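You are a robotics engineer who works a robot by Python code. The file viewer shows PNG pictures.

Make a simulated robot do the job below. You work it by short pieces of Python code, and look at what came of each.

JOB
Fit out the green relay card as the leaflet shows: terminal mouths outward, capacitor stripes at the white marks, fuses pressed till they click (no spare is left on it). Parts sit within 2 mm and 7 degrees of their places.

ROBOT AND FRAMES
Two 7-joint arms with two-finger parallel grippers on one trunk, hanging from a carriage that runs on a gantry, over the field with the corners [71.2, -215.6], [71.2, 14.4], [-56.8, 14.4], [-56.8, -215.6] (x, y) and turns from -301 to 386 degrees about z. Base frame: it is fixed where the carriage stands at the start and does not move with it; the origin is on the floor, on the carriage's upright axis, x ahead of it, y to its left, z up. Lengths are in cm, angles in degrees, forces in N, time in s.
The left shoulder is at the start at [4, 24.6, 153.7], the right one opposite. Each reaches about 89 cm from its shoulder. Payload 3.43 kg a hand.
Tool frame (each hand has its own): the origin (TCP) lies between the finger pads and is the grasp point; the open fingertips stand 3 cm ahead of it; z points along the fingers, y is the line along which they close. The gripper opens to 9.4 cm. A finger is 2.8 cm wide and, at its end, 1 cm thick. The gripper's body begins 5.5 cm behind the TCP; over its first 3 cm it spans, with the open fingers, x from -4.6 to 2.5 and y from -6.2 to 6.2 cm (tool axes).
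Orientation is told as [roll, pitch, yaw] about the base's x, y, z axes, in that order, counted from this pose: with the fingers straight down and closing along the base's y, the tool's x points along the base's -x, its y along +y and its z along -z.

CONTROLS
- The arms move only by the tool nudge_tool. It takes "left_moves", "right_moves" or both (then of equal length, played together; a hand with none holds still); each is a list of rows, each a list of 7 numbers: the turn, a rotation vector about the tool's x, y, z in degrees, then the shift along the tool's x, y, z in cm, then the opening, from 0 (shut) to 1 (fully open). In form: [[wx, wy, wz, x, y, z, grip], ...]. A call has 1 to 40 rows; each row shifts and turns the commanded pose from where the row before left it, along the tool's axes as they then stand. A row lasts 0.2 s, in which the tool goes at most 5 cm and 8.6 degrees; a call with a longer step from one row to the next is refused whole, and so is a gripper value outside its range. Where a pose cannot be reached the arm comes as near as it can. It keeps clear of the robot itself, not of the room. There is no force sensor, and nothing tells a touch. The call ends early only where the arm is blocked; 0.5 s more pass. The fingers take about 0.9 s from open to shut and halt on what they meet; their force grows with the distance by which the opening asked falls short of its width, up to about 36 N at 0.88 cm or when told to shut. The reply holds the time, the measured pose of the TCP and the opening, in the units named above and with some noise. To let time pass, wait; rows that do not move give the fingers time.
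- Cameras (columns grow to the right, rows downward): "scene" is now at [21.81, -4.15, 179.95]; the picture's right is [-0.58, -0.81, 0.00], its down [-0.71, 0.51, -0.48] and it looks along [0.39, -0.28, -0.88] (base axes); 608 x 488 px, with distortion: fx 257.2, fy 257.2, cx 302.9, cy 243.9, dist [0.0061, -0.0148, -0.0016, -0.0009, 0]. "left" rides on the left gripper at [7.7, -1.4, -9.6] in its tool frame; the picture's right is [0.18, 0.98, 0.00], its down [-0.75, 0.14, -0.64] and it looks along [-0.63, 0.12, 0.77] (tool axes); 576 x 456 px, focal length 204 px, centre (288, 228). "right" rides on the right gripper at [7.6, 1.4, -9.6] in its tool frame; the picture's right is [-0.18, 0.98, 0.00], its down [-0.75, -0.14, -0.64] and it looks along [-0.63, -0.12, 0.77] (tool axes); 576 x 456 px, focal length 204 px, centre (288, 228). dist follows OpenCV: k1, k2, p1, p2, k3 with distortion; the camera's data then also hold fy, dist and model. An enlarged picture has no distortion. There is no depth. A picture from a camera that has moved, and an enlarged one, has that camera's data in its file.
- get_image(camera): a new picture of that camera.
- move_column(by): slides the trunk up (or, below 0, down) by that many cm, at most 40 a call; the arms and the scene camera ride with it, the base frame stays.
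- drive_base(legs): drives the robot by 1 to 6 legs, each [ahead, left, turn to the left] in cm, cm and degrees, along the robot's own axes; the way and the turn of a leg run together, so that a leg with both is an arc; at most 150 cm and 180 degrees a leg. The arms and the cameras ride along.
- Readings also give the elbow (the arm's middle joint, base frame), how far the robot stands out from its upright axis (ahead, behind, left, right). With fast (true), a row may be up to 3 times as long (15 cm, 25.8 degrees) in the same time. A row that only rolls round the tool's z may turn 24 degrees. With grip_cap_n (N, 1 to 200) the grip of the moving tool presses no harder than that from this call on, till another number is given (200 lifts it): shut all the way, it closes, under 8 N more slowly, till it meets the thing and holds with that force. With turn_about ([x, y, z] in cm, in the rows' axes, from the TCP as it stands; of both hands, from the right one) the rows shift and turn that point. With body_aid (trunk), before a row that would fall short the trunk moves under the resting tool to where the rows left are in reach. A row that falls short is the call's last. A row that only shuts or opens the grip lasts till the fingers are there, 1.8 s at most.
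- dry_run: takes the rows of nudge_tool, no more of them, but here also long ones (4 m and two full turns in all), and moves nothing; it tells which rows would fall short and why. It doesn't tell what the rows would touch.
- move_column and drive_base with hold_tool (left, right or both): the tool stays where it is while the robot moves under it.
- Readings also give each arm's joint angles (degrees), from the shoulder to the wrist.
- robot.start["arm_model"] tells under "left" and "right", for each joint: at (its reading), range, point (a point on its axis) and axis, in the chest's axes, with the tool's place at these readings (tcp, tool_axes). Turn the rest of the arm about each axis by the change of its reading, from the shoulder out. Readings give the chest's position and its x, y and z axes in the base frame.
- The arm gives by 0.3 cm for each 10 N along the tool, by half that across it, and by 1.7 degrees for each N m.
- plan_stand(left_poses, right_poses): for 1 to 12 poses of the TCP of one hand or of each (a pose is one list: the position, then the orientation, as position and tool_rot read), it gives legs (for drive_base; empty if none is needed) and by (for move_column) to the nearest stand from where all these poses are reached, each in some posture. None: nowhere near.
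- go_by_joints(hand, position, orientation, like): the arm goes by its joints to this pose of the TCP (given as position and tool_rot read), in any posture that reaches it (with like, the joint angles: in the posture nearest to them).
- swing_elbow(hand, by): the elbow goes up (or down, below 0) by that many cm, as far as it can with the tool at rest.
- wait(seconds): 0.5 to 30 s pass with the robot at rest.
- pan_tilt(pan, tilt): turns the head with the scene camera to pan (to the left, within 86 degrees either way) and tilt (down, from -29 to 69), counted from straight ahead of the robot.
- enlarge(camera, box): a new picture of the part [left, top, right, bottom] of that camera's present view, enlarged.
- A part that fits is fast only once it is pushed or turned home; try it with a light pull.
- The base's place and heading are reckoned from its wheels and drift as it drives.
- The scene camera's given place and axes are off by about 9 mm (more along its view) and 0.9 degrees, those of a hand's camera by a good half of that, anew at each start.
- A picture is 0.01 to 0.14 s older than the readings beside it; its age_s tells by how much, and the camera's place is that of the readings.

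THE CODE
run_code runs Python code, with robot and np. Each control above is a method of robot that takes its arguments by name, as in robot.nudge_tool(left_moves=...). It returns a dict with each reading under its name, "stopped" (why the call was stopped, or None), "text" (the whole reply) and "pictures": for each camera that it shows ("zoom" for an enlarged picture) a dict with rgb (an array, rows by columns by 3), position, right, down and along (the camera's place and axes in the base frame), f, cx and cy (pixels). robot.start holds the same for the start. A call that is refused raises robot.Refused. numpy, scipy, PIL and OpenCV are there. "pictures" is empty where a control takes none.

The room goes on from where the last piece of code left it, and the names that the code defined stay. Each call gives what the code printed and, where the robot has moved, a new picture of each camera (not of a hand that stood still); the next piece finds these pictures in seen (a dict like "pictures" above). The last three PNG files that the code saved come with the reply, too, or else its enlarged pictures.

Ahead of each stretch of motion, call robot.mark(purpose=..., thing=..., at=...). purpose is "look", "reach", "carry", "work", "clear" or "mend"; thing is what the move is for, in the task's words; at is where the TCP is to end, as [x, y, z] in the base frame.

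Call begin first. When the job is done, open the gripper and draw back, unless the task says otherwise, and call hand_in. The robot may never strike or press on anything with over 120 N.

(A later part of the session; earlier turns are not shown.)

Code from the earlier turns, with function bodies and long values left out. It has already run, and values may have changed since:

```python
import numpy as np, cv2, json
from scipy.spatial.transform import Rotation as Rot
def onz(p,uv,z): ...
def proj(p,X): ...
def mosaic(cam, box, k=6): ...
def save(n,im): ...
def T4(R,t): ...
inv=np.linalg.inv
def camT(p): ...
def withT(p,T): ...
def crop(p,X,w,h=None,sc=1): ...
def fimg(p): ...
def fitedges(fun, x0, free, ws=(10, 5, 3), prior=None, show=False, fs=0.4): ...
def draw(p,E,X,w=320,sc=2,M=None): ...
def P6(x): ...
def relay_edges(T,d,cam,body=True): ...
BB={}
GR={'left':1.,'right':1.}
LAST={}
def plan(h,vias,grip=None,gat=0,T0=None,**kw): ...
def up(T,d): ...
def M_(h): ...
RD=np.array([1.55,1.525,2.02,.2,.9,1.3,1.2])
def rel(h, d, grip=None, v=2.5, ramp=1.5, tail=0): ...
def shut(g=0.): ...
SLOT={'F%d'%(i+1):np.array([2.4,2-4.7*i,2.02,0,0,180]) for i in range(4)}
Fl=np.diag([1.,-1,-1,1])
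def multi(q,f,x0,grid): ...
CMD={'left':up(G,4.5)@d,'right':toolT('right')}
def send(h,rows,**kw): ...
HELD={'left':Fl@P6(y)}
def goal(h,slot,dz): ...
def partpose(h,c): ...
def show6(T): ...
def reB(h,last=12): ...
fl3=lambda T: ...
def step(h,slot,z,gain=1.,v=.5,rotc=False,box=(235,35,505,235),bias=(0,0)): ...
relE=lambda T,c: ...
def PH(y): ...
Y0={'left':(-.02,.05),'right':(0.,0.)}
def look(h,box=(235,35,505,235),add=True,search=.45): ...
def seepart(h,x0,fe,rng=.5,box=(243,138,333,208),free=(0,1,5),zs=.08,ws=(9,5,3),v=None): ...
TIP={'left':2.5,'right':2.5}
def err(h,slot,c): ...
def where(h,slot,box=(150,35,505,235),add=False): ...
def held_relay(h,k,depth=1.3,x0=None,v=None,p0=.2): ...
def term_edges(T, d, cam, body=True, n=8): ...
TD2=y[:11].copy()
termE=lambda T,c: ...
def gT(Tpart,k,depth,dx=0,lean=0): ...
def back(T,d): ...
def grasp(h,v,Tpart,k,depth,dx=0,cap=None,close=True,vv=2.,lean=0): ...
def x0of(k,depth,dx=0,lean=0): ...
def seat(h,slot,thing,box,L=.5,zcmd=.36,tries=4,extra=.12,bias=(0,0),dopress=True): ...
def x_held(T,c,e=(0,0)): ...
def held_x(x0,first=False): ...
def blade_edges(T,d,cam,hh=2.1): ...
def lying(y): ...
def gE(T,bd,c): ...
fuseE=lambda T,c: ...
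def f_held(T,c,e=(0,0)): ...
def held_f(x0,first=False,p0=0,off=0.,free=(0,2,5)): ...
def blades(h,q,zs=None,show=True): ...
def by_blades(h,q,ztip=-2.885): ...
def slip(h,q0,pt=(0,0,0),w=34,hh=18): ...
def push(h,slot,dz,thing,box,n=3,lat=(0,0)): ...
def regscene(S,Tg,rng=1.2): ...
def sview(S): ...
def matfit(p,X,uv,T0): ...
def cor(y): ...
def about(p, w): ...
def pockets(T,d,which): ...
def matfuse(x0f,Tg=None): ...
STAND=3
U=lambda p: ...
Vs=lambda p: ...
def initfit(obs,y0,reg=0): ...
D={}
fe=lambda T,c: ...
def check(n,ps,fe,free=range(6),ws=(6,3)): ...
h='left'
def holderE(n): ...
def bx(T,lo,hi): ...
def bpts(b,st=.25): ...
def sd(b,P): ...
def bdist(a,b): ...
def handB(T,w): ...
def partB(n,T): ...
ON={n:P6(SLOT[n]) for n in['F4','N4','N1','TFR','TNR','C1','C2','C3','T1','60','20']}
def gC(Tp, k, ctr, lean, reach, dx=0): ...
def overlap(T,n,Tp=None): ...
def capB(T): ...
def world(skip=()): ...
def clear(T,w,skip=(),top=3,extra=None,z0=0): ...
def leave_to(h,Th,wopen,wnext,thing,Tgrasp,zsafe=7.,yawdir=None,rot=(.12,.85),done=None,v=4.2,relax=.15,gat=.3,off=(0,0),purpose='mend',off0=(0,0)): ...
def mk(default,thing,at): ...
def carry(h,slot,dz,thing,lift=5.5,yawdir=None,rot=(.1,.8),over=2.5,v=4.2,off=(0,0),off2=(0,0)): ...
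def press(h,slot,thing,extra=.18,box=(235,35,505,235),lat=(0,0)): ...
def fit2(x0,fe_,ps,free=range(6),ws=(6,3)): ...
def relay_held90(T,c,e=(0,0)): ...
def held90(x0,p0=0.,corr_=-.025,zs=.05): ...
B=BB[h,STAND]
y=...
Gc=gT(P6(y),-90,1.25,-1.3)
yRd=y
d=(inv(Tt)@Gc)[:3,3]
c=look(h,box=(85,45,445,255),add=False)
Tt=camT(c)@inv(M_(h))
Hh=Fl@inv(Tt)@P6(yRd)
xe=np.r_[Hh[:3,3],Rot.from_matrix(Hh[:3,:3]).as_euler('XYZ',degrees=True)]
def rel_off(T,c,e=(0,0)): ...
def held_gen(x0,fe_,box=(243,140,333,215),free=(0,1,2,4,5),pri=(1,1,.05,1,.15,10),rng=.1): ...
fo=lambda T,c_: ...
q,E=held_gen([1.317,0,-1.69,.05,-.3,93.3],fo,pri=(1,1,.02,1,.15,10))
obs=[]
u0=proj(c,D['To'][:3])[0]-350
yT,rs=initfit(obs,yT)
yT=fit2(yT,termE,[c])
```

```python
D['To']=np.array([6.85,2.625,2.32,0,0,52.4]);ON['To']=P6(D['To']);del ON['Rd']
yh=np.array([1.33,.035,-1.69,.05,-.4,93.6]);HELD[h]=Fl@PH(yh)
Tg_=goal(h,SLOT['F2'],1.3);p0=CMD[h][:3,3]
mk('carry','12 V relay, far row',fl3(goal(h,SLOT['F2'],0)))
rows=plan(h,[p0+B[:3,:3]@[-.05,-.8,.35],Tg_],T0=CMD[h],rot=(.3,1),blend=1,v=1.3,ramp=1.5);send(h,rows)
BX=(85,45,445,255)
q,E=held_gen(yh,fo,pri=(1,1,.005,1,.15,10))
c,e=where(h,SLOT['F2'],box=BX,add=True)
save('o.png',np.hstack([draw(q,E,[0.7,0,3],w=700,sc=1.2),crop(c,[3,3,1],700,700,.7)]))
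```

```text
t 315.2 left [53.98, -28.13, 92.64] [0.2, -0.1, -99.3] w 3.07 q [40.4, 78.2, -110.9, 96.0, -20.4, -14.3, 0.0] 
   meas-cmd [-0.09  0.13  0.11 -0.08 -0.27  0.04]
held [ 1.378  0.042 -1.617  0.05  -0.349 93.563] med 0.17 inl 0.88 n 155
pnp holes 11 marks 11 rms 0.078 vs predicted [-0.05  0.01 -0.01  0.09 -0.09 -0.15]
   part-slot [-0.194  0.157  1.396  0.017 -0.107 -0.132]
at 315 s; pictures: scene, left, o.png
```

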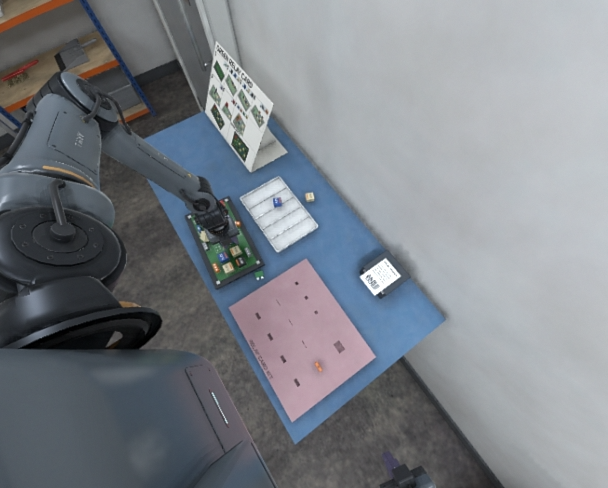

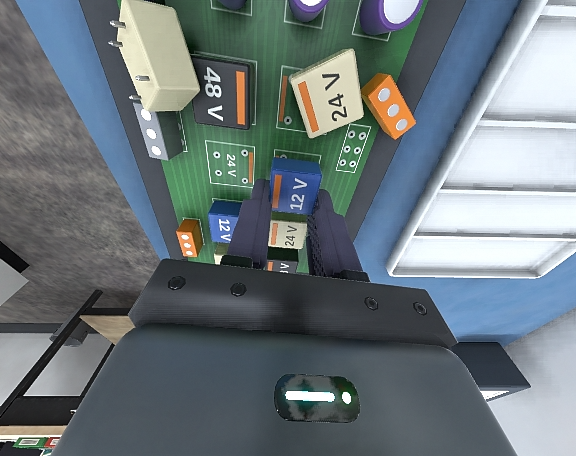

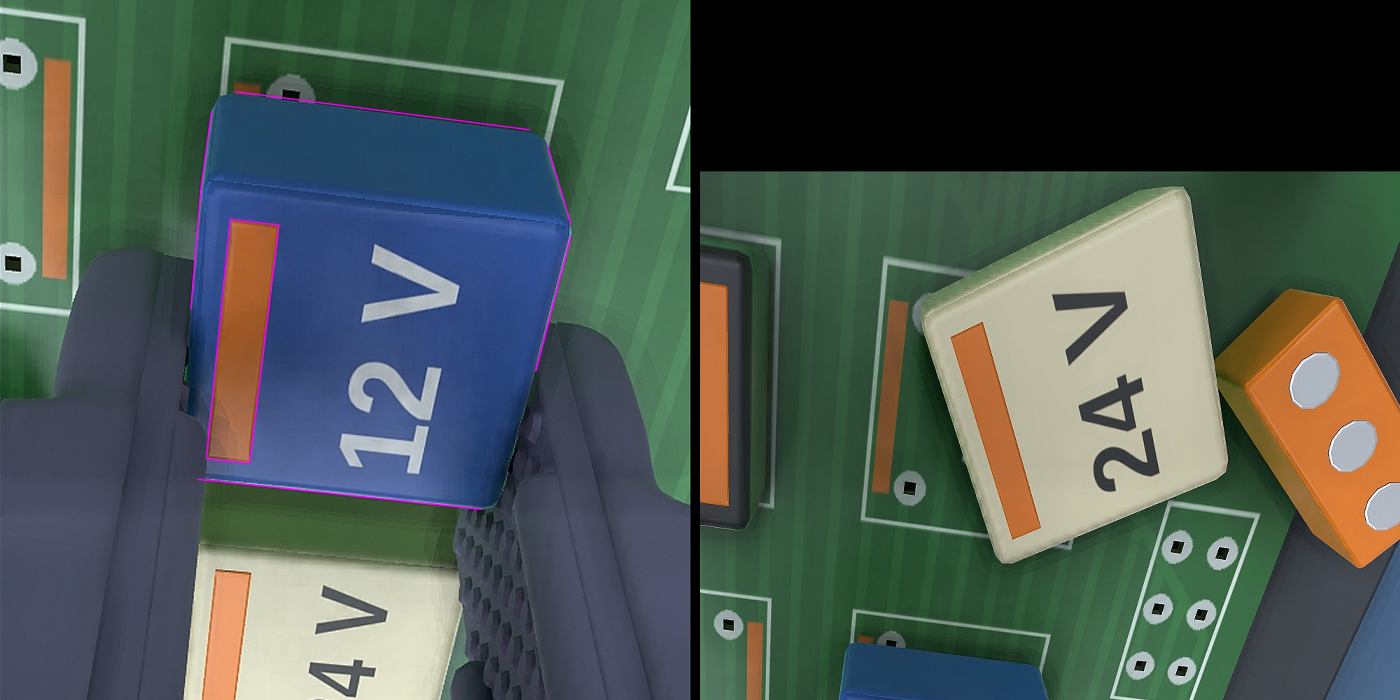

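```python
HELD[h]=Fl@PH(LAST['y']+np.array([-.029,-.006,-.05,0,0,0]));LAST['e']=err(h,SLOT['F2'],c);cF2=c
c,e=step(h,SLOT['F2'],.68,gain=.9,box=BX)
c,e=step(h,SLOT['F2'],.36,gain=.9,v=.2,box=BX)
ok=seat(h,SLOT['F2'],'12 V relay, far row',BX);print(ok)
q,E=held_gen(yh,fo)
save('o.png',draw(q,E,[0.7,0,3],w=700,sc=1.2))
```

```text
t 316.1 left [54.09, -28.15, 91.95] [0.2, -0.2, -99.2] w 3.07 q [40.0, 77.1, -110.9, 94.8, -20.1, -14.1, 0.4] 
   meas-cmd [-0.07  0.08  0.   -0.02 -0.27 -0.06]
pnp holes 11 marks 12 rms 0.076 vs predicted [-0.05 -0.01 -0.    0.13 -0.05 -0.04]
   part-slot [ 0.022 -0.031  0.721 -0.025 -0.069 -0.047]
t 317.0 left [54.12, -28.23, 91.55] [0.1, -0.1, -99.2] w 3.07 q [39.6, 76.4, -110.9, 94.0, -19.7, -14.0, 0.4] 
   meas-cmd [-0.14  0.09 -0.05 -0.08 -0.26 -0.01]
pnp holes 11 marks 12 rms 0.080 vs predicted [-0.   -0.1  -0.03  0.13 -0.11 -0.04]
   part-slot [-0.015 -0.004  0.274  0.014 -0.046 -0.033]
t 317.7 left [54.14, -27.99, 91.14] [0.2, 0.0, -99.2] w 3.07 q [39.3, 76.0, -111.0, 93.5, -19.2, -14.0, 0.5] 
   meas-cmd [-0.17  0.19 -0.15  0.   -0.36 -0.12]
pnp holes 11 marks 12 rms 0.081 vs predicted [ 0.03 -0.08  0.07  0.2   0.    0.  ]
   part-slot [-0.017 -0.005  0.024  0.158 -0.153  0.   ]
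True
held [ 1.376  0.04  -1.622  0.05  -0.311 93.458] med 0.15 inl 0.90 n 155
at 318 s; pictures: scene, left, o.png
```

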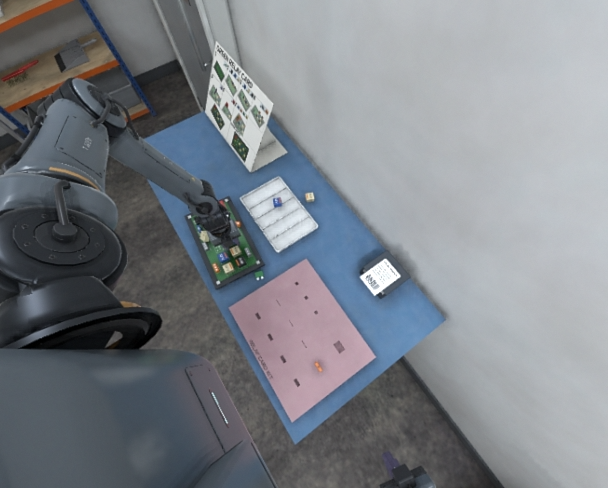

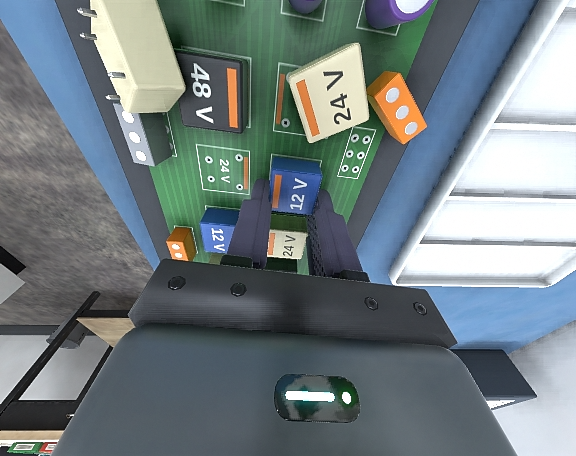

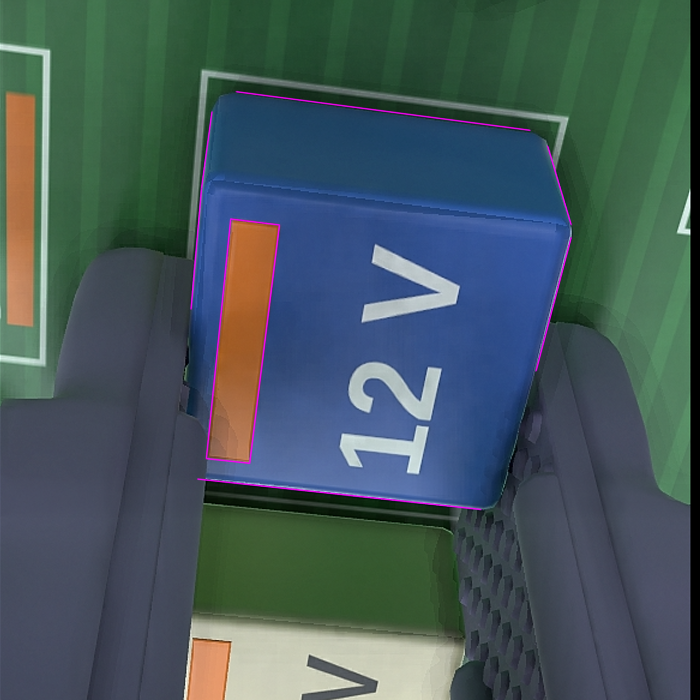

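```python
ON['F2']=P6(SLOT['F2']);reB(h,last=8);B=BB[h,STAND]
cF2=c=look(h,box=(175,0,475,215),add=False)
u=np.array([[300,78],[358,44],[367,122],[312,141]],float)
p=seen['left'];pc=withT(p,camT(c));X=onz(pc,u,2.52);print(X)
ctr=X.mean(0);dv=(X[0]+X[3]-X[1]-X[2]);y0=[*ctr[:2],2.52,0,0,np.degrees(np.arctan2(dv[1],dv[0]))%360]
y,v,E=seepart(h,y0,relE,rng=.4,v=c);D['Rc']=y;ON['Rc']=P6(y)
yT=fit2(D['To'],termE,[c],free=(0,1,5));D['To']=yT;ON['To']=P6(yT)
save('o.png',np.hstack([draw(c,E,y[:3],w=700,sc=1.),draw(c,termE(P6(yT),c['position']),yT[:3],w=700,sc=1.)]))
for k in(0,90):
    for dx in(-1,-.5,0,.5,1): print('Rc',k,dx,clear(gT(ON['Rc'],k,1.2,dx),3.7,['Rc'],top=2),clear(gT(P6(SLOT['F1']),k,1.2,dx),3.55,['Rc'],top=2))
for dx in(-.8,-.4,0,.4,.8): print('To',0,dx,clear(gT(ON['To'],0,1.1,dx),3.7,['To'],top=2),clear(gT(ON['To'],0,1.1,dx),3.7,['To','Rc'],top=2))
```

```text
B [ -5.626  52.196 -23.907  87.527]
pnp holes 11 marks 14 rms 0.098 vs predicted [ 0.07 -0.07  0.06  0.18  0.05  0.03]
[[1.728 3.3   2.52 ]
 [3.831 4.683 2.52 ]
 [5.258 2.023 2.52 ]
 [2.784 0.801 2.52 ]]
seen [  3.288   2.7     2.52    0.      0.    210.215] off [-0.11 -0.    0.    0.    0.    0.56] med 0.53 inl 0.61 n 107
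fit2 [ 6.858  2.614  2.32   0.     0.    52.238] [ 0.01 -0.01  0.    0.    0.   -0.16] med 0.61 inl 0.71
Rc 0 -1 [(-0.06, 'tip-', 'To'), (0.25, 'tip+', 'C1')] [(0.4, 'tip-', 'F2'), (0.75, 'fin+', 'C1')]
Rc 0 -0.5 [(0.33, 'tip+', 'C2'), (0.41, 'tip-', 'To')] [(0.4, 'tip-', 'F2'), (0.74, 'fin+', 'C2')]
Rc 0 0 [(0.33, 'tip+', 'C2'), (0.71, 'tip-', 'F2')] [(0.4, 'tip-', 'F2'), (0.74, 'fin+', 'C2')]
Rc 0 0.5 [(0.33, 'tip+', 'C2'), (0.46, 'tip-', 'F2')] [(0.4, 'tip-', 'F2'), (0.74, 'fin+', 'C2')]
Rc 0 1 [(0.2, 'tip-', 'F2'), (0.33, 'tip+', 'C2')] [(0.4, 'tip-', 'F2'), (0.74, 'fin+', 'C2')]
Rc 90 -1 [(-0.2, 'tip-', 'C1'), (-0.11, 'tip-', 'To')] [(0.07, 'tip-', 'To'), (0.47, 'tip+', 'N1')]
Rc 90 -0.5 [(-0.48, 'tip-', 'To'), (-0.12, 'tip-', 'C1')] [(0.07, 'tip-', 'To'), (0.47, 'tip+', 'N1')]
Rc 90 0 [(-0.64, 'tip-', 'To'), (0.2, 'tip-', 'C1')] [(0.07, 'tip-', 'To'), (0.47, 'tip+', 'N1')]
Rc 90 0.5 [(-0.64, 'tip-', 'To'), (0.63, 'tip-', 'C1')] [(0.16, 'tip-', 'To'), (0.47, 'tip+', 'N1')]
Rc 90 1 [(-0.64, 'tip-', 'To'), (0.37, 'tip+', 'F2')] [(0.47, 'tip+', 'N1'), (0.56, 'tip-', 'To')]
To 0 -0.8 [(-0.99, 'tip-', 'Rc'), (0.7, 'tip-', 'C1')] [(0.7, 'tip-', 'C1'), (1.22, 'fin-', 'C1')]
To 0 -0.4 [(-0.99, 'tip-', 'Rc'), (0.39, 'tip-', 'C1')] [(0.39, 'tip-', 'C1'), (1.12, 'fin-', 'C1')]
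To 0 0 [(-0.88, 'tip-', 'Rc'), (0.08, 'tip-', 'C1')] [(0.08, 'tip-', 'C1'), (1.12, 'fin-', 'C1')]
To 0 0.4 [(-0.5, 'tip-', 'Rc'), (-0.07, 'tip-', 'C1')] [(-0.07, 'tip-', 'C1'), (1.12, 'fin-', 'C1')]
To 0 0.8 [(-0.13, 'tip-', 'Rc'), (-0.11, 'tip-', 'C1')] [(-0.11, 'tip-', 'C1'), (1.12, 'fin-', 'C1')]
at 318 s; pictures: o.png
```

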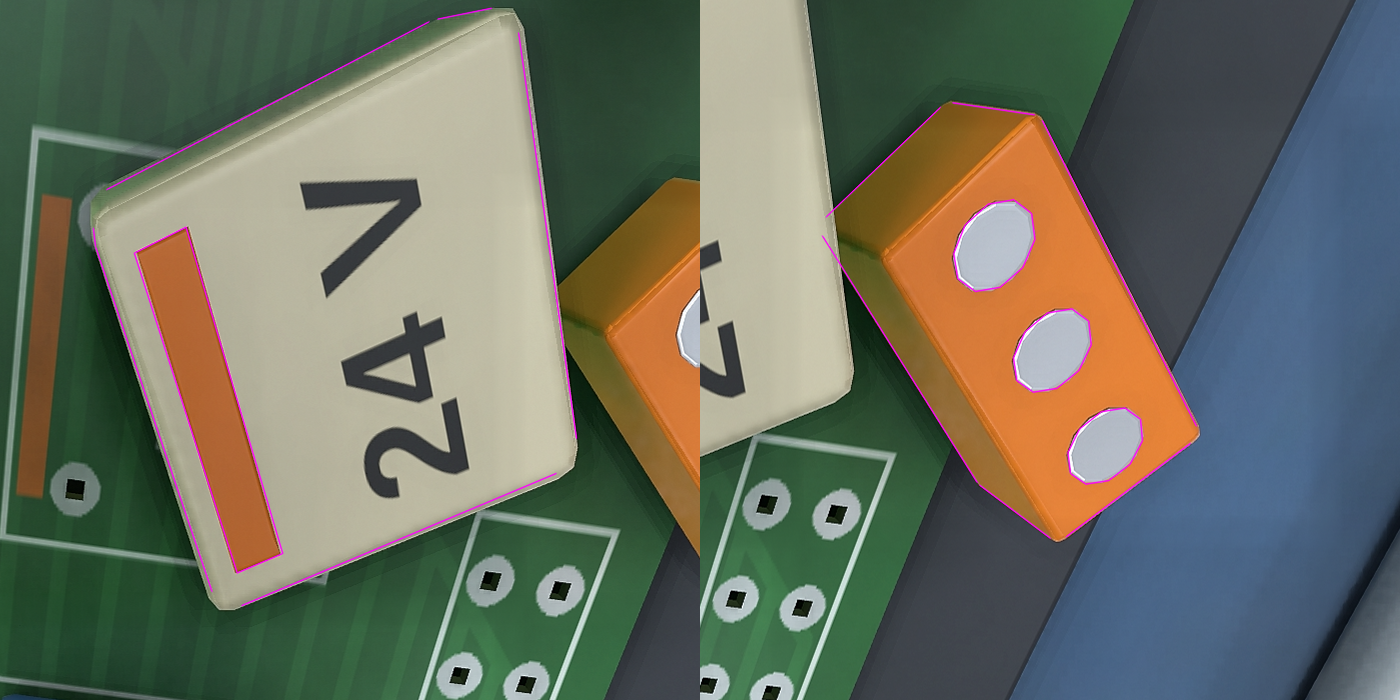

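```python
Gc=gT(ON['Rc'],0,1.25,0);G=B@Gc
r=leave_to(h,back(G,2.4),3.6,3.75,'24 V relay knocked out by the mat',G,zsafe=4.8,done='12 V relay',rot=(.15,.9),v=3.5)
if r:
    c=look(h,box=(115,45,475,255))
    y=fit2(D['Rc'],relE,[c,cF2],free=(0,1,5))
    y,v,E=seepart(h,y,relE,rng=.1,v=c)
    save('o.png',draw(c,relE(P6(y),c['position']),y[:3],w=800,sc=1.2))
    print(show6(inv(Gc)@camT(c)@inv(M_(h))))
```

```text
t 318.6 left [53.92, -28.12, 91.34] [0.2, 0.0, -99.2] w 3.58 q [39.3, 76.2, -111.0, 93.7, -19.2, -14.0, 0.4] 
   meas-cmd [-0.15  0.29 -0.16 -0.07 -0.43 -0.06]
t 322.7 left [55.54, -21.33, 94.29] [0.2, 0.0, 24.9] w 3.79 q [37.6, 81.1, -103.5, 88.4, -24.5, -5.6, 119.3] 
   meas-cmd [-0.06  0.01 -0.47 -0.04  0.13 -0.06]
pnp holes 8 marks 18 rms 0.102 vs predicted [ 0.03 -0.21  0.03  0.1  -0.19 -0.31]
fit2 [  3.283   2.699   2.52    0.      0.    210.224] [-0.   -0.    0.    0.    0.    0.01] med 0.71 inl 0.58
seen [  3.296   2.671   2.52    0.      0.    208.735] off [ 0.01 -0.03  0.    0.    0.   -1.49] med 0.74 inl 0.57 n 125
[ 0.309  0.101 -2.569  0.086  0.013 -0.305]
at 323 s; pictures: scene, left, o.png
```

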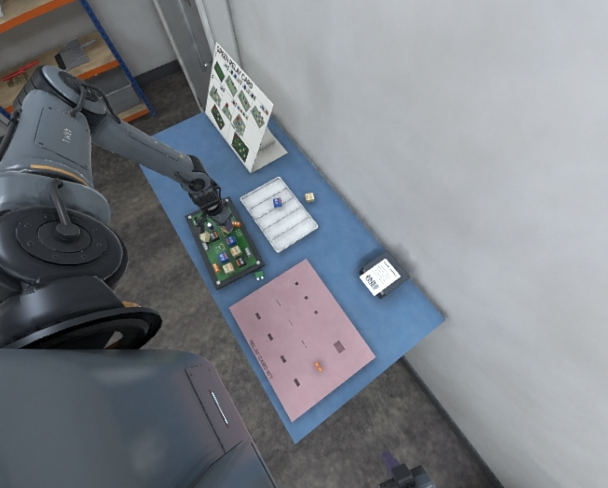

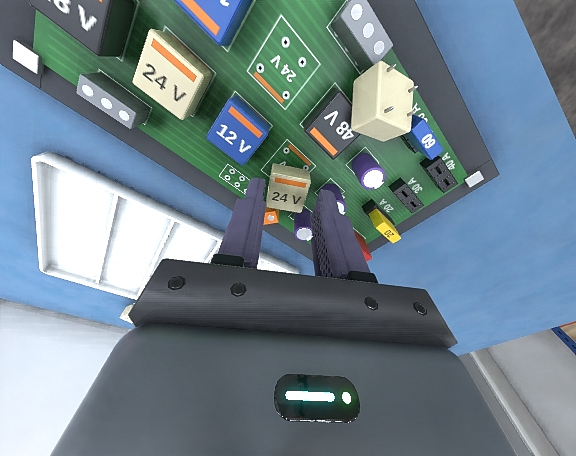

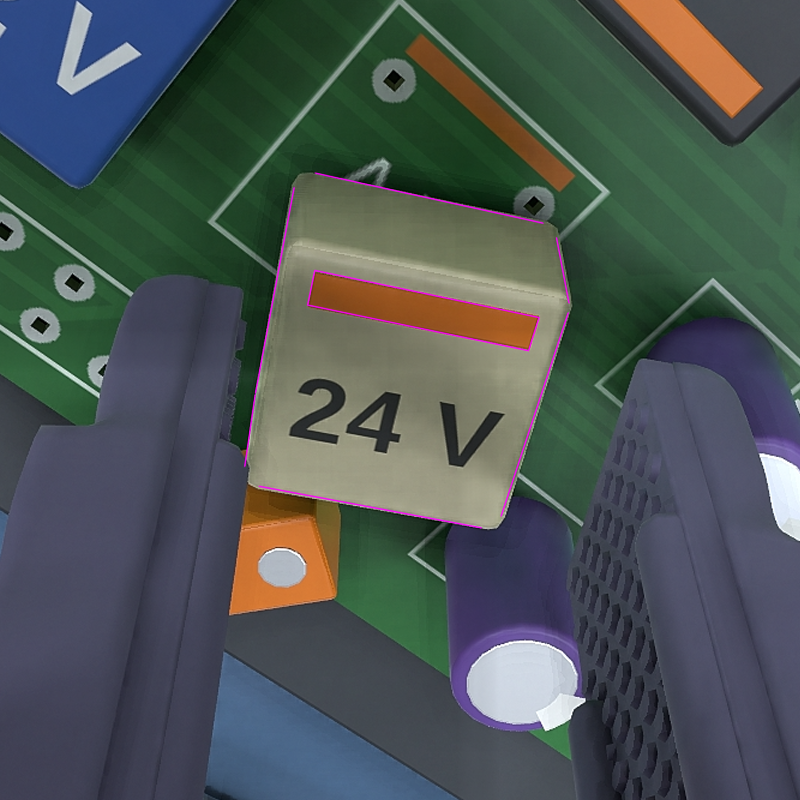

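```python
yRc=y
r=grasp(h,c,P6(y),0,1.2,dx=0,vv=1.5)
q,E=held_relay(h,0,x0=x0of(0,1.28,0),p0=.0)
c=look(h,box=(115,45,475,255),add=False);print(show6(partpose(h,c)))
save('o.png',np.hstack([draw(q,E,[0,0,3],w=600,sc=1.3),crop(c,[3.5,4.5,2],800,600,.8)]))
```

```text
t 324.3 left [55.9, -21.33, 91.57] [0.1, 0.2, 23.1] w 2.97 q [35.6, 76.5, -103.8, 82.7, -22.3, -4.1, 117.8] 
   meas-cmd [ 0.17 -0.   -0.39  0.06  0.18  0.01]
inhand [ 0.007 -0.013 -1.546  0.05   0.498  0.189  0.002  0.02 ] med 0.06 inl 1.00 n 88
pnp holes 7 marks 14 rms 0.112 vs predicted [ 0.18 -0.1   0.01 -0.07 -0.19 -0.13]
[   3.283    2.665    2.533    0.241    0.347 -151.061]
at 324 s; pictures: scene, left, o.png
```

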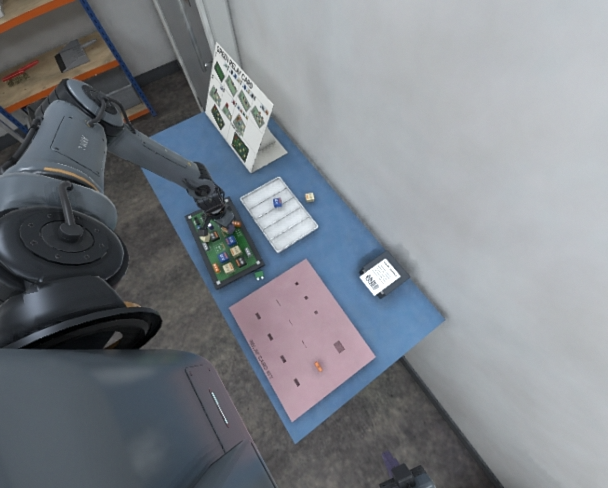

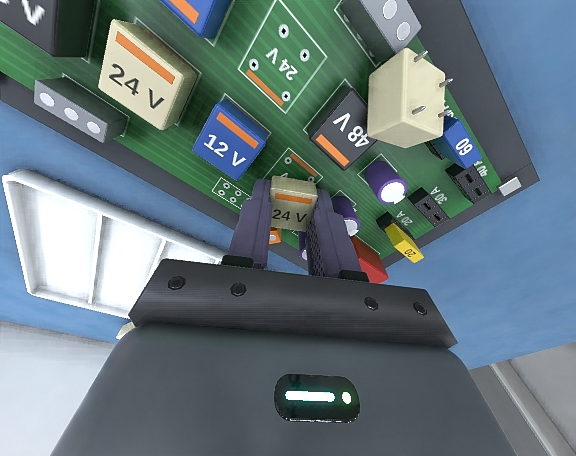

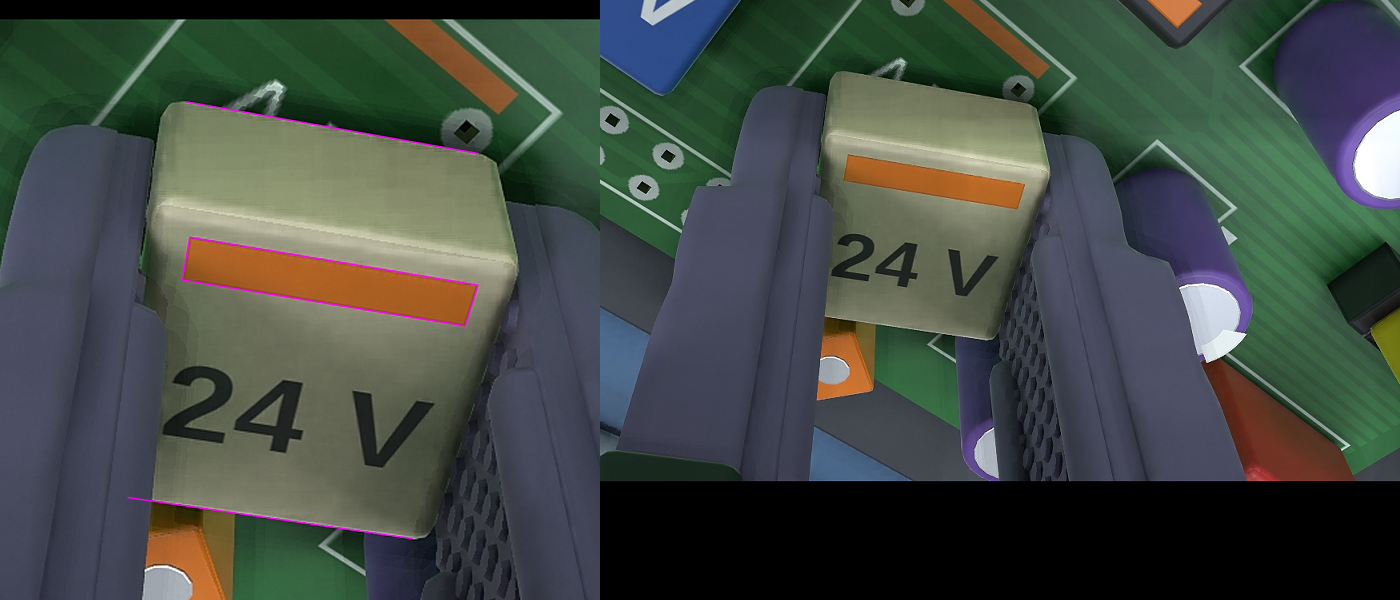

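```python
def sweep(rows,T0c,held=None,skip=(),w=None,z0=0,sub=2):
    T=T0c.copy();worst=[]
    for i,r_ in enumerate(rows):
        for s in range(sub):
            T=T@T4(Rot.from_rotvec(np.array(r_[:3])/sub,degrees=True).as_matrix(),np.array(r_[3:6])/sub)
            ex={'held':partB(held,T@HELD[h])} if held else None
            worst.append((clear(T,w or max(r_[6]*9.42,0),skip,top=1,extra=ex,z0=z0)[0],i))
    worst.sort();return worst[:3]
yh=LAST['y'].copy();del ON['Rc']
Tt=camT(c)@inv(M_(h));Tg_=goal(h,SLOT['F1'],1.2)
rows=plan(h,[Tg_],T0=CMD[h],rot=(.2,1),v=1.,w=6,ramp=1.5);sw=sweep(rows,Tt,'R',w=3.);print(len(rows),sw)
BX=(145,35,505,235)
if sw[0][0][0]>.12:
    mk('carry','24 V relay, far row',fl3(goal(h,SLOT['F1'],0)));send(h,rows)
    q,E=held_relay(h,0,x0=yh,p0=.15);c,e=where(h,SLOT['F1'],box=(115,35,475,235),add=True)
save('o.png',crop(c,[3.5,2,2],800,600,.8))
```

```text
7 [((0.48, 'held', 'To'), 0), ((0.56, 'tip-', 'F2'), 6), ((0.57, 'tip-', 'F2'), 6)]
t 326.2 left [54.62, -22.28, 92.4] [0.3, 0.3, -5.7] w 2.97 q [36.6, 78.4, -105.8, 86.5, -21.6, -6.4, 89.4] 
   meas-cmd [-0.17 -0.26  0.03  0.29 -0.07 -0.09]
inhand [ 0.009 -0.013 -1.545  0.05   0.503  0.152  0.002  0.021] med 0.04 inl 1.00 n 88
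pnp holes 4 marks 22 rms 0.120 vs predicted [-0.04 -0.09 -0.02 -0.08 -0.12 -0.01]
   part-slot [-0.334 -0.177  1.233  0.097 -0.32  -0.117]
at 326 s; pictures: scene, left, o.png
```

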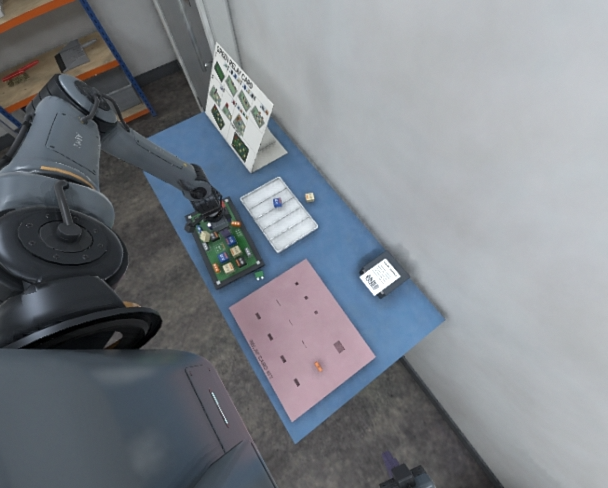

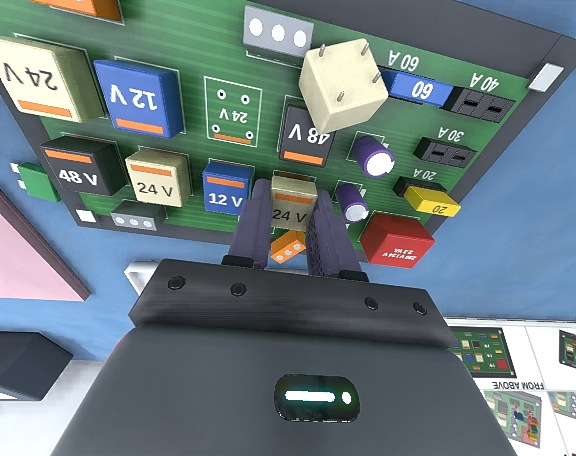

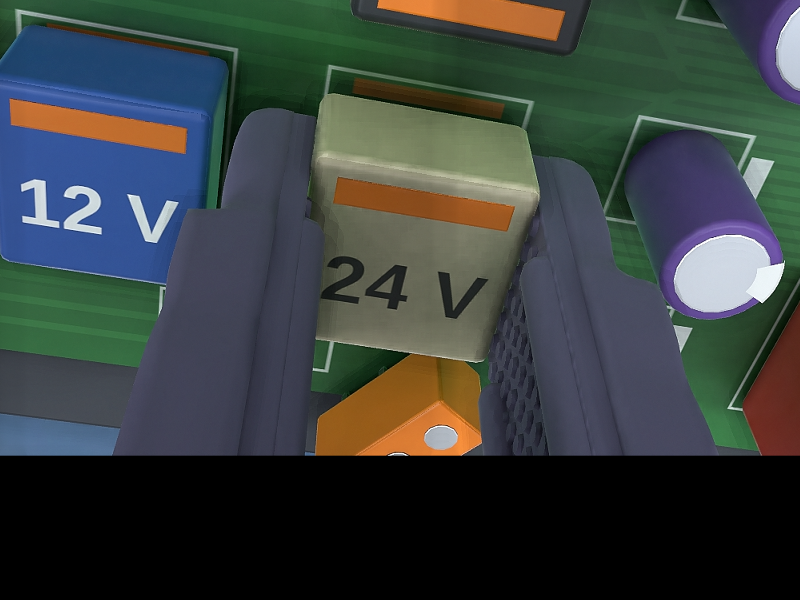

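```python
BX=(115,35,475,235)
c,e=step(h,SLOT['F1'],.68,gain=.9,box=BX)
c,e=step(h,SLOT['F1'],.36,gain=.9,v=.2,box=BX)
ok=seat(h,SLOT['F1'],'24 V relay, far row',BX);print(ok)
save('o.png',crop(LAST['c'],[2.4,2,1],800,500,.9))
```

```text
t 327.2 left [54.84, -21.94, 91.74] [0.3, 0.3, -5.6] w 2.97 q [36.3, 77.2, -105.7, 84.9, -21.5, -5.8, 89.6] 
   meas-cmd [-0.27 -0.25 -0.11  0.21 -0.04 -0.04]
pnp holes 4 marks 22 rms 0.125 vs predicted [-0.06 -0.2  -0.05 -0.06 -0.13 -0.04]
   part-slot [ 0.015  0.006  0.637  0.09  -0.348 -0.022]
t 328.1 left [54.86, -21.98, 91.51] [0.2, 0.3, -5.7] w 2.97 q [36.1, 76.8, -105.7, 84.3, -21.2, -5.6, 89.6] 
   meas-cmd [-0.2  -0.28 -0.04  0.14 -0.04 -0.02]
pnp holes 4 marks 21 rms 0.131 vs predicted [-0.05 -0.13 -0.08 -0.04 -0.14 -0.12]
   part-slot [ 0.01   0.016  0.399  0.058 -0.363 -0.026]
t 328.8 left [54.98, -22.01, 91.1] [0.0, 0.2, -5.7] w 2.97 q [35.6, 76.2, -105.7, 83.5, -20.6, -5.1, 89.6] 
   meas-cmd [ 0.05 -0.45 -0.04  0.15 -0.04 -0.17]
pnp holes 4 marks 16 rms 0.126 vs predicted [-0.   -0.05 -0.   -0.05 -0.12 -0.11]
   part-slot [ 0.008  0.016  0.031 -0.089 -0.469 -0.026]
True
at 329 s; pictures: scene, left, o.png
```

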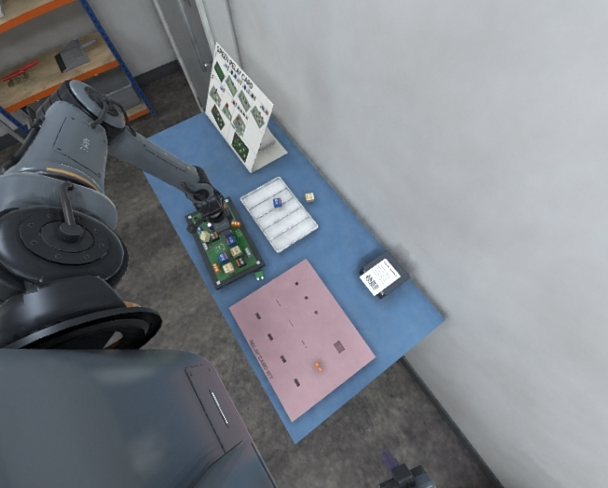

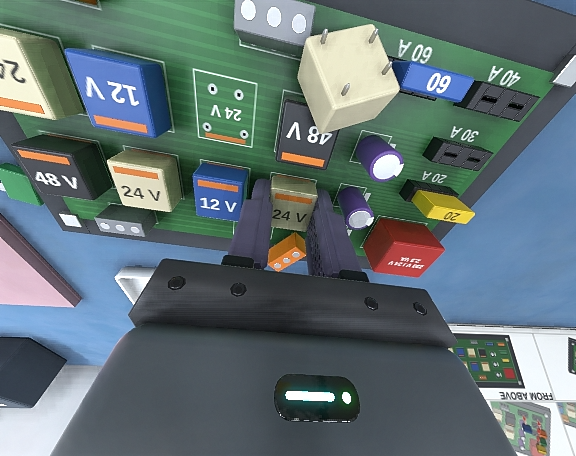

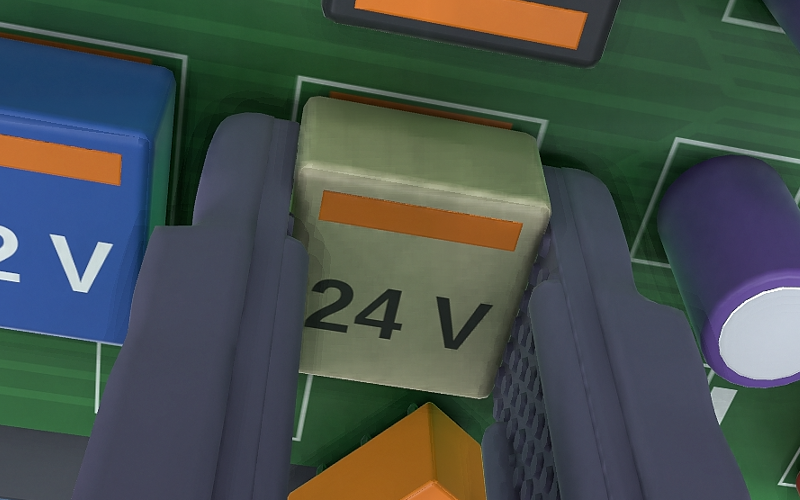

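```python
ON['F1']=P6(SLOT['F1']);reB(h,last=8);B=BB[h,STAND]
cF1=c=look(h,box=(145,0,505,280),add=False)
yT=fit2(D['To'],termE,[c,cF2],free=(0,1,5));D['To']=yT;ON['To']=P6(yT)
for dx in(-.4,0,.3,.6): print('To',180,dx,clear(gT(ON['To'],180,1.1,dx),3.6,['To'],top=2),clear(gT(P6(SLOT['TFL']),180,1.15,dx),3.6,['To'],top=2))
for k in (90,):
  for dx in(-.6,0,.6): print('To',k,dx,clear(gT(ON['To'],k,1.1,dx),2.1,['To'],top=2),clear(gT(P6(SLOT['TFL']),k,1.15,dx),1.7,['To'],top=2))
save('o.png',draw(c,termE(P6(yT),c['position']),yT[:3],w=600,sc=1.5))
```

```text
B [ -5.574  52.22  -23.916  87.518]
pnp holes 4 marks 18 rms 0.137 vs predicted [ 0.03  0.   -0.03 -0.07 -0.1  -0.09]
fit2 [ 6.858  2.613  2.32   0.     0.    52.242] [ 0. -0.  0.  0.  0.  0.] med 0.61 inl 0.74
To 180 -0.4 [(-0.02, 'tip+', 'C1'), (0.08, 'tip+', 'F1')] [(0.65, 'tip+', 'floor'), (0.65, 'tip-', 'floor')]
To 180 0 [(-0.16, 'tip+', 'F1'), (0.12, 'tip+', 'C1')] [(0.65, 'tip+', 'floor'), (0.65, 'tip-', 'floor')]
To 180 0.3 [(-0.35, 'tip+', 'F1'), (0.34, 'tip+', 'C1')] [(0.55, 'tip-', 'F2'), (0.55, 'tip+', 'F1')]
To 180 0.6 [(-0.53, 'tip+', 'F1'), (0.58, 'tip+', 'C1')] [(0.25, 'tip-', 'F2'), (0.25, 'tip+', 'F1')]
To 90 -0.6 [(1.02, 'tip-', 'F1'), (1.22, 'tip+', 'floor')] [(0.4, 'tip-', 'F2'), (0.41, 'tip-', 'F1')]
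To 90 0 [(0.55, 'tip-', 'F1'), (1.22, 'tip+', 'floor')] [(0.4, 'tip-', 'F2'), (0.4, 'tip-', 'F1')]
To 90 0.6 [(0.07, 'tip-', 'F1'), (0.74, 'tip+', 'C1')] [(0.4, 'tip-', 'F2'), (0.4, 'tip-', 'F1')]
at 329 s; pictures: o.png
```

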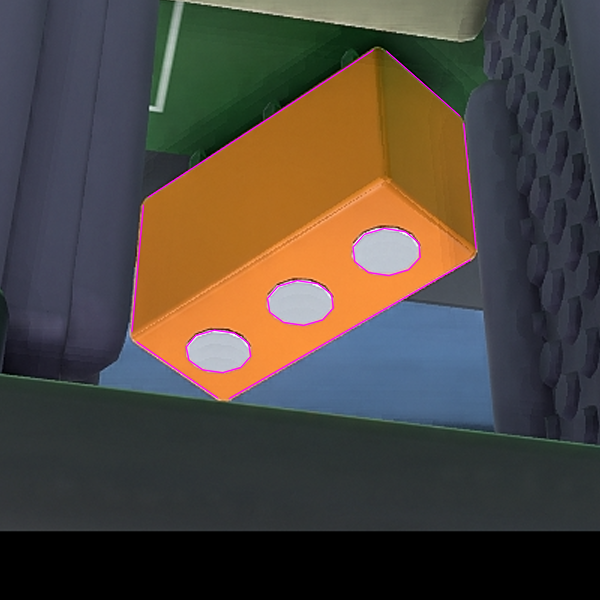

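```python
Gc=gT(ON['To'],90,1.15,-.2);G=B@Gc
r=leave_to(h,back(G,2.2),3.55,2.2,'orange terminal knocked out by the mat',G,zsafe=4.6,done='24 V relay',rot=(.25,.9),v=3.,gat=.45)
if r:
    c=look(h,box=(115,25,475,235))
    y,v,E=seepart(h,D['To'],termE,rng=.1,v=c)
    save('o.png',draw(c,termE(P6(y),c['position']),y[:3],w=800,sc=1.5))
    print(show6(inv(Gc)@camT(c)@inv(M_(h))))
```

```text
t 329.8 left [54.97, -21.97, 91.06] [0.1, 0.7, -5.7] w 3.59 q [35.7, 76.0, -105.6, 83.3, -21.2, -5.2, 89.7] 
   meas-cmd [-0.06 -0.06 -0.1   0.12  0.03 -0.14]
t 331.9 left [59.08, -22.07, 93.87] [-0.2, 0.0, -42.9] w 2.19 q [46.9, 77.5, -109.9, 85.7, -27.5, -4.6, 53.8] 
   meas-cmd [ 0.23  0.02 -0.35  0.19 -0.26  0.05]
pnp holes 7 marks 13 rms 0.058 vs predicted [-0.03 -0.02 -0.1  -0.01 -0.09 -0.09]
seen [ 6.857  2.617  2.32   0.     0.    52.148] off [-0.    0.    0.    0.    0.   -0.09] med 0.36 inl 0.90 n 174
[ 0.306 -0.301 -2.169  0.308 -0.031 -0.415]
at 332 s; pictures: scene, left, o.png
```

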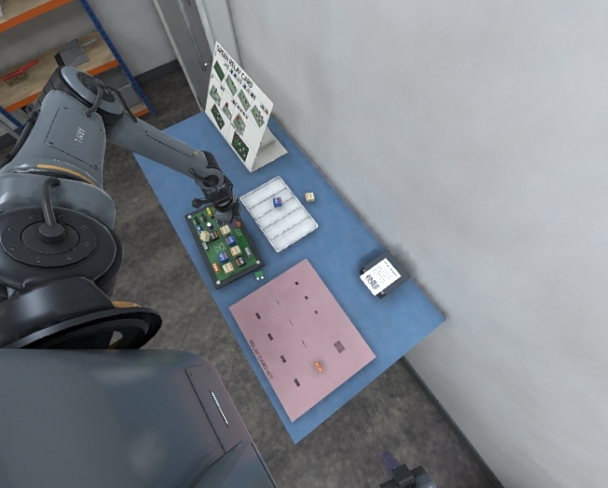

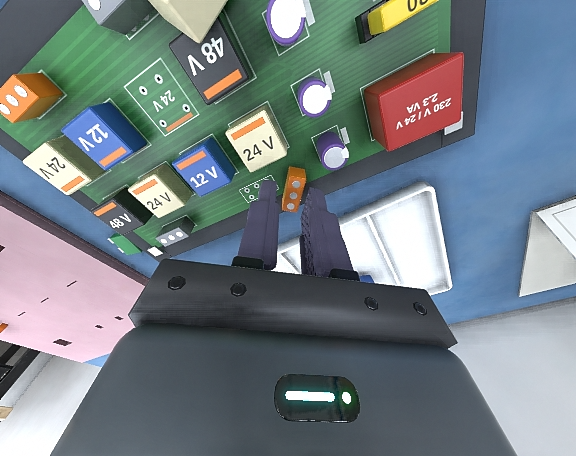

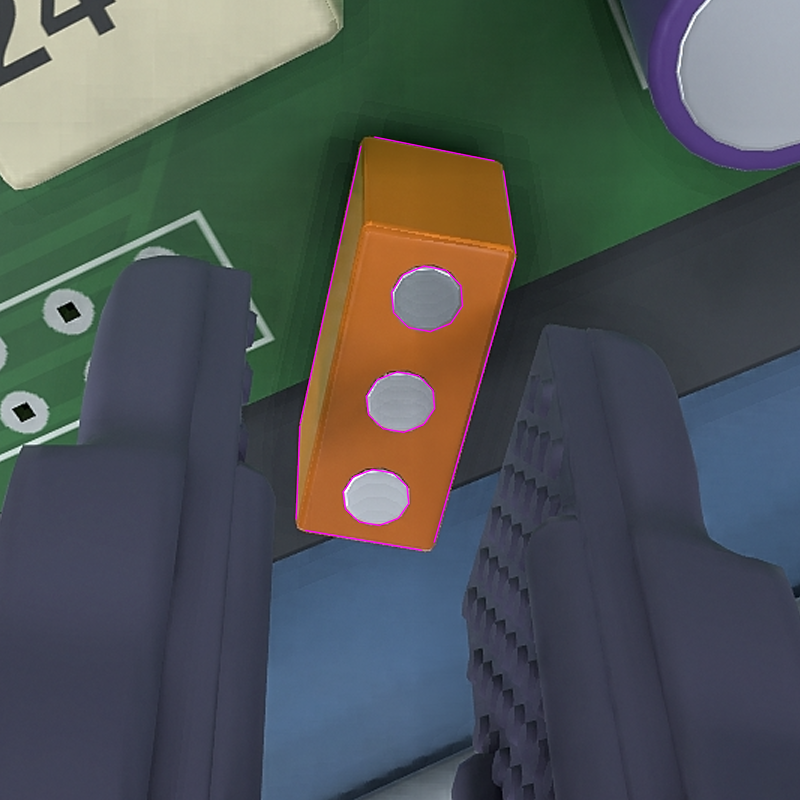

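```python
yTo=y
def descend(Gc,c,first=.3,n=2,close=True,cap=None,gain=1.05):
    Tt=camT(c)@inv(M_(h));d=inv(Tt)@Gc;w=Rot.from_matrix(d[:3,:3]).as_rotvec(degrees=True);t=d[:3,3];g=GR[h]
    rows=[[*map(float,w),t[0]*gain,t[1]*gain,t[2]*first,g]]+[[0,0,0,0,0,t[2]*(1-first)/n,g]]*n
    kw={} if cap is None else dict(grip_cap_n=cap)
    return send(h,rows+([[0,0,0,0,0,0,g]]+shut() if close else[]),**kw)
def expected(c,Tp):
    Tt=camT(c)@inv(M_(h));Hh=Fl@inv(Tt)@Tp;xe=np.r_[Hh[:3,3],Rot.from_matrix(Hh[:3,:3]).as_euler('XYZ',degrees=True)];print('expected',xe);return xe
descend(gT(P6(y),90,1.15,-.2),c)
c=look(h,box=(115,25,475,235),add=False);xe=expected(c,P6(yTo))
def term90(T,c_):
    E=term_edges(T,TD2[:7]+np.array([.01,.01,.01,0,0,0,0]),c_,n=10);o={}
    for k,(a,b,ch) in E.items():
        if abs(a[1])>.5 and abs(b[1])>.5 and a[1]*b[1]>0:continue
        if max(a[1],b[1])<-.15 and a[0]<.4:continue
        o[k]=(a,b,ch)
    return o
xe[1],xe[3]=Y0[h]
q,E=held_gen(xe,term90,pri=(1,.02,.02,1,.15,1),box=(243,150,333,215))
save('o.png',draw(q,E,[0.2,0,3],w=700,sc=1.6))
```

```text
t 333.5 left [59.61, -22.19, 91.6] [0.3, 0.1, -43.8] w 1.19 q [44.7, 73.5, -110.1, 81.0, -25.3, -3.8, 53.6] 
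   meas-cmd [ 0.11 -0.02 -0.13  0.1  -0.17  0.15]
pnp holes 9 marks 12 rms 0.087 vs predicted [ 0.07 -0.06  0.02 -0.04 -0.06 -0.09]
expected [  0.306   0.095  -1.757   0.154   0.076 -89.667]
held [  0.267  -0.025  -1.802   0.05    0.515 -89.954] med 0.25 inl 0.85 n 122
at 334 s; pictures: scene, left, o.png
```

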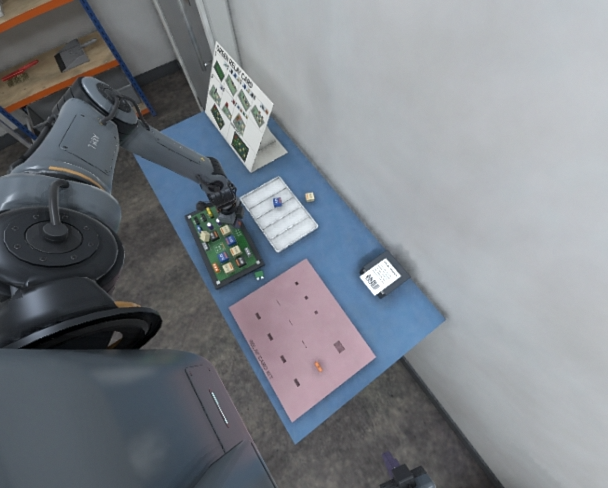

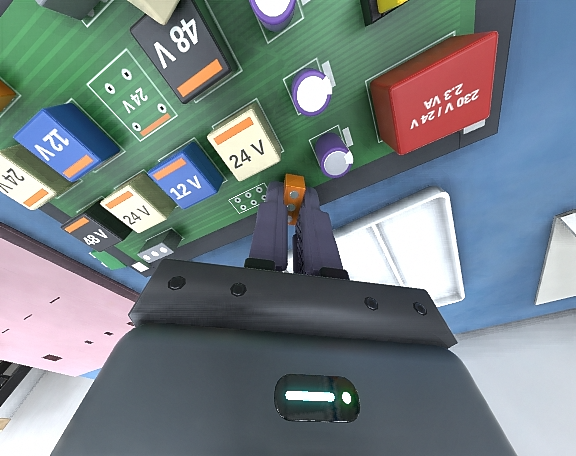

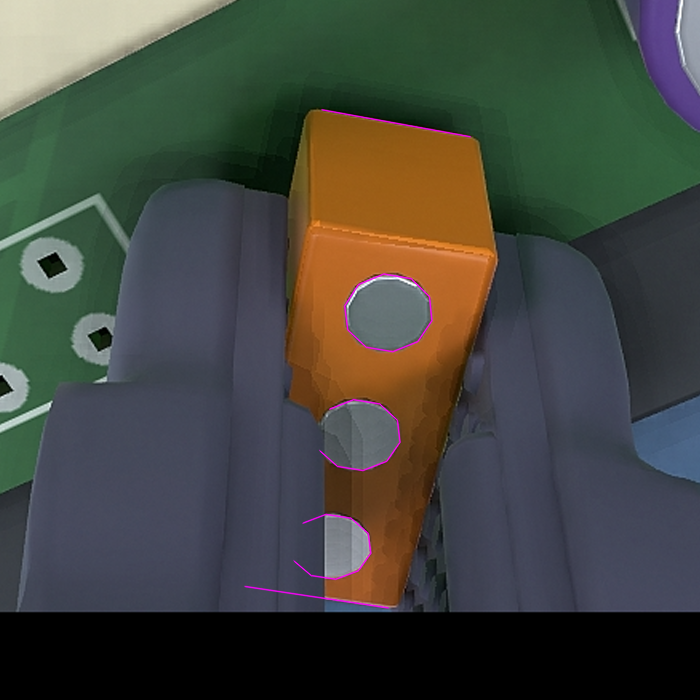

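```python
TIP[h]=2.3;yh=LAST['y'].copy();yh[4]=.15;yh[0]+=.012;yh[2]+=.02;HELD[h]=Fl@PH(yh);del ON['To']
Tt=camT(c)@inv(M_(h));Tg_=goal(h,SLOT['TFL'],1.3);p0=CMD[h][:3,3]
rows=plan(h,[p0+[.1,-.3,1.3],Tg_],T0=CMD[h],rot=(.15,.95),v=1.5,w=8,blend=1,ramp=1.5);sw=sweep(rows,Tt,'To',w=1.25);print(len(rows),sw)
BX=(85,25,445,235)
if sw[0][0][0]>.2:
    mk('carry','orange terminal, far edge',fl3(goal(h,SLOT['TFL'],0)));send(h,rows)
    q,E=held_gen(yh,term90,pri=(1,.02,.02,1,.05,1),box=(243,150,333,215));HELD[h]=Fl@PH(LAST['y']+np.array([.012,0,.02,0,0,0]))
    c,e=where(h,SLOT['TFL'],box=BX,add=True)
    if abs(e[:2]).max()<.5:
        c,e=step(h,SLOT['TFL'],.68,gain=.9,box=BX,rotc=abs(e[5])>.7)
        c,e=step(h,SLOT['TFL'],.36,gain=.9,v=.2,box=BX)
        ok=seat(h,SLOT['TFL'],'orange terminal, far edge',BX);print(ok)
save('o.png',crop(LAST['c'],[6.2,-.4,1],800,600,1.3))
```

```text
9 [((0.19, 'tip-', 'F1'), 8), ((0.26, 'tip-', 'F1'), 8), ((0.32, 'tip-', 'F1'), 7)]
at 334 s; pictures: o.png
```

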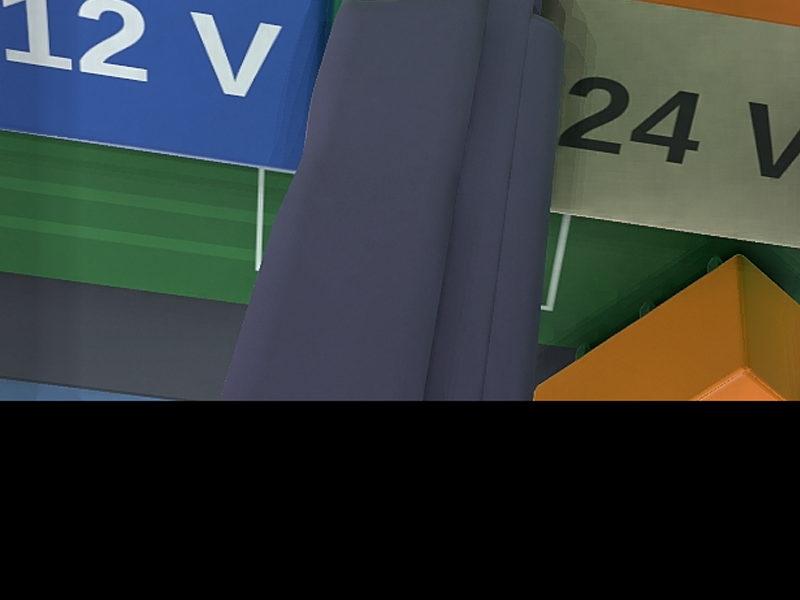

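```python
def relgoal(Tc,c): return CMD[h]@inv(camT(c)@inv(M_(h)))@Tc
Tg_=relgoal(up(P6(SLOT['TFL']),1.45)@inv(HELD[h]),c)
rows=plan(h,[p0+[.1,-.3,1.4],Tg_],T0=CMD[h],rot=(.15,.95),v=1.5,w=8,blend=1,ramp=1.5);sw=sweep(rows,Tt,'To',w=1.25);print(len(rows),sw)
if sw[0][0][0]>.3:
    mk('carry','orange terminal, far edge',fl3(goal(h,SLOT['TFL'],0)));send(h,rows)
    q,E=held_gen(yh,term90,pri=(1,.02,.02,1,.05,1),box=(243,150,333,215));HELD[h]=Fl@PH(LAST['y']+np.array([.012,0,.02,0,0,0]))
    c,e=where(h,SLOT['TFL'],box=BX,add=True)
    if abs(e[:2]).max()<.5:
        c,e=step(h,SLOT['TFL'],.68,gain=.9,box=BX,rotc=abs(e[5])>.7)
        c,e=step(h,SLOT['TFL'],.36,gain=.9,v=.2,box=BX)
        ok=seat(h,SLOT['TFL'],'orange terminal, far edge',BX);print(ok)
save('o.png',crop(LAST['c'],[6.2,-.4,1],800,600,1.3))
```

```text
9 [((0.51, 'tip-', 'F2'), 8), ((0.57, 'tip-', 'F1'), 8), ((0.62, 'tip-', 'F1'), 7)]
t 335.7 left [58.5, -25.12, 92.6] [0.0, 0.3, -95.6] w 1.19 q [51.0, 75.1, -117.9, 88.8, -23.9, -8.5, 5.1] 
   meas-cmd [ 0.09  0.05 -0.06  0.02 -0.25  0.11]
Traceback (most recent call last):
  File "code161", line 6, in <module>
    q,E=held_gen(yh,term90,pri=(1,.02,.02,1,.05,1),box=(243,150,333,215));HELD[h]=Fl@PH(LAST['y']+np.array([.012,0,.02,0,0,0]))
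        ~~~~~~~~^^^^^^^^^^^^^^^^^^^^^^^^^^^^^^^^^^^^^^^^^^^^^^^^^^^^^^^^^
  File "code149", line 14, in held_gen
    y,inf=fitedges(f,y,free,ws=(7,4,2.5),prior=lambda y:np.repeat((y-x0)/pri*.1,4))
          ~~~~~~~~^^^^^^^^^^^^^^^^^^^^^^^^^^^^^^^^^^^^^^^^^^^^^^^^^^^^^^^^^^^^^^^^^
  File "code20", line 62, in fitedges
    s=least_squares(res,x[free],loss='cauchy',f_scale=max(fs,w/8),max_nfev=25);x[free]=s.x
  File "code20", line 59, in res
    o=[linedist(F[vi][0],*F[vi][1][k][:2],pts) for vi,k,pts in M]
                          ~~~~~~~~^^^
KeyError: ('c-1', 6)
at 336 s; pictures: scene, left, 2309_zoom.png
```

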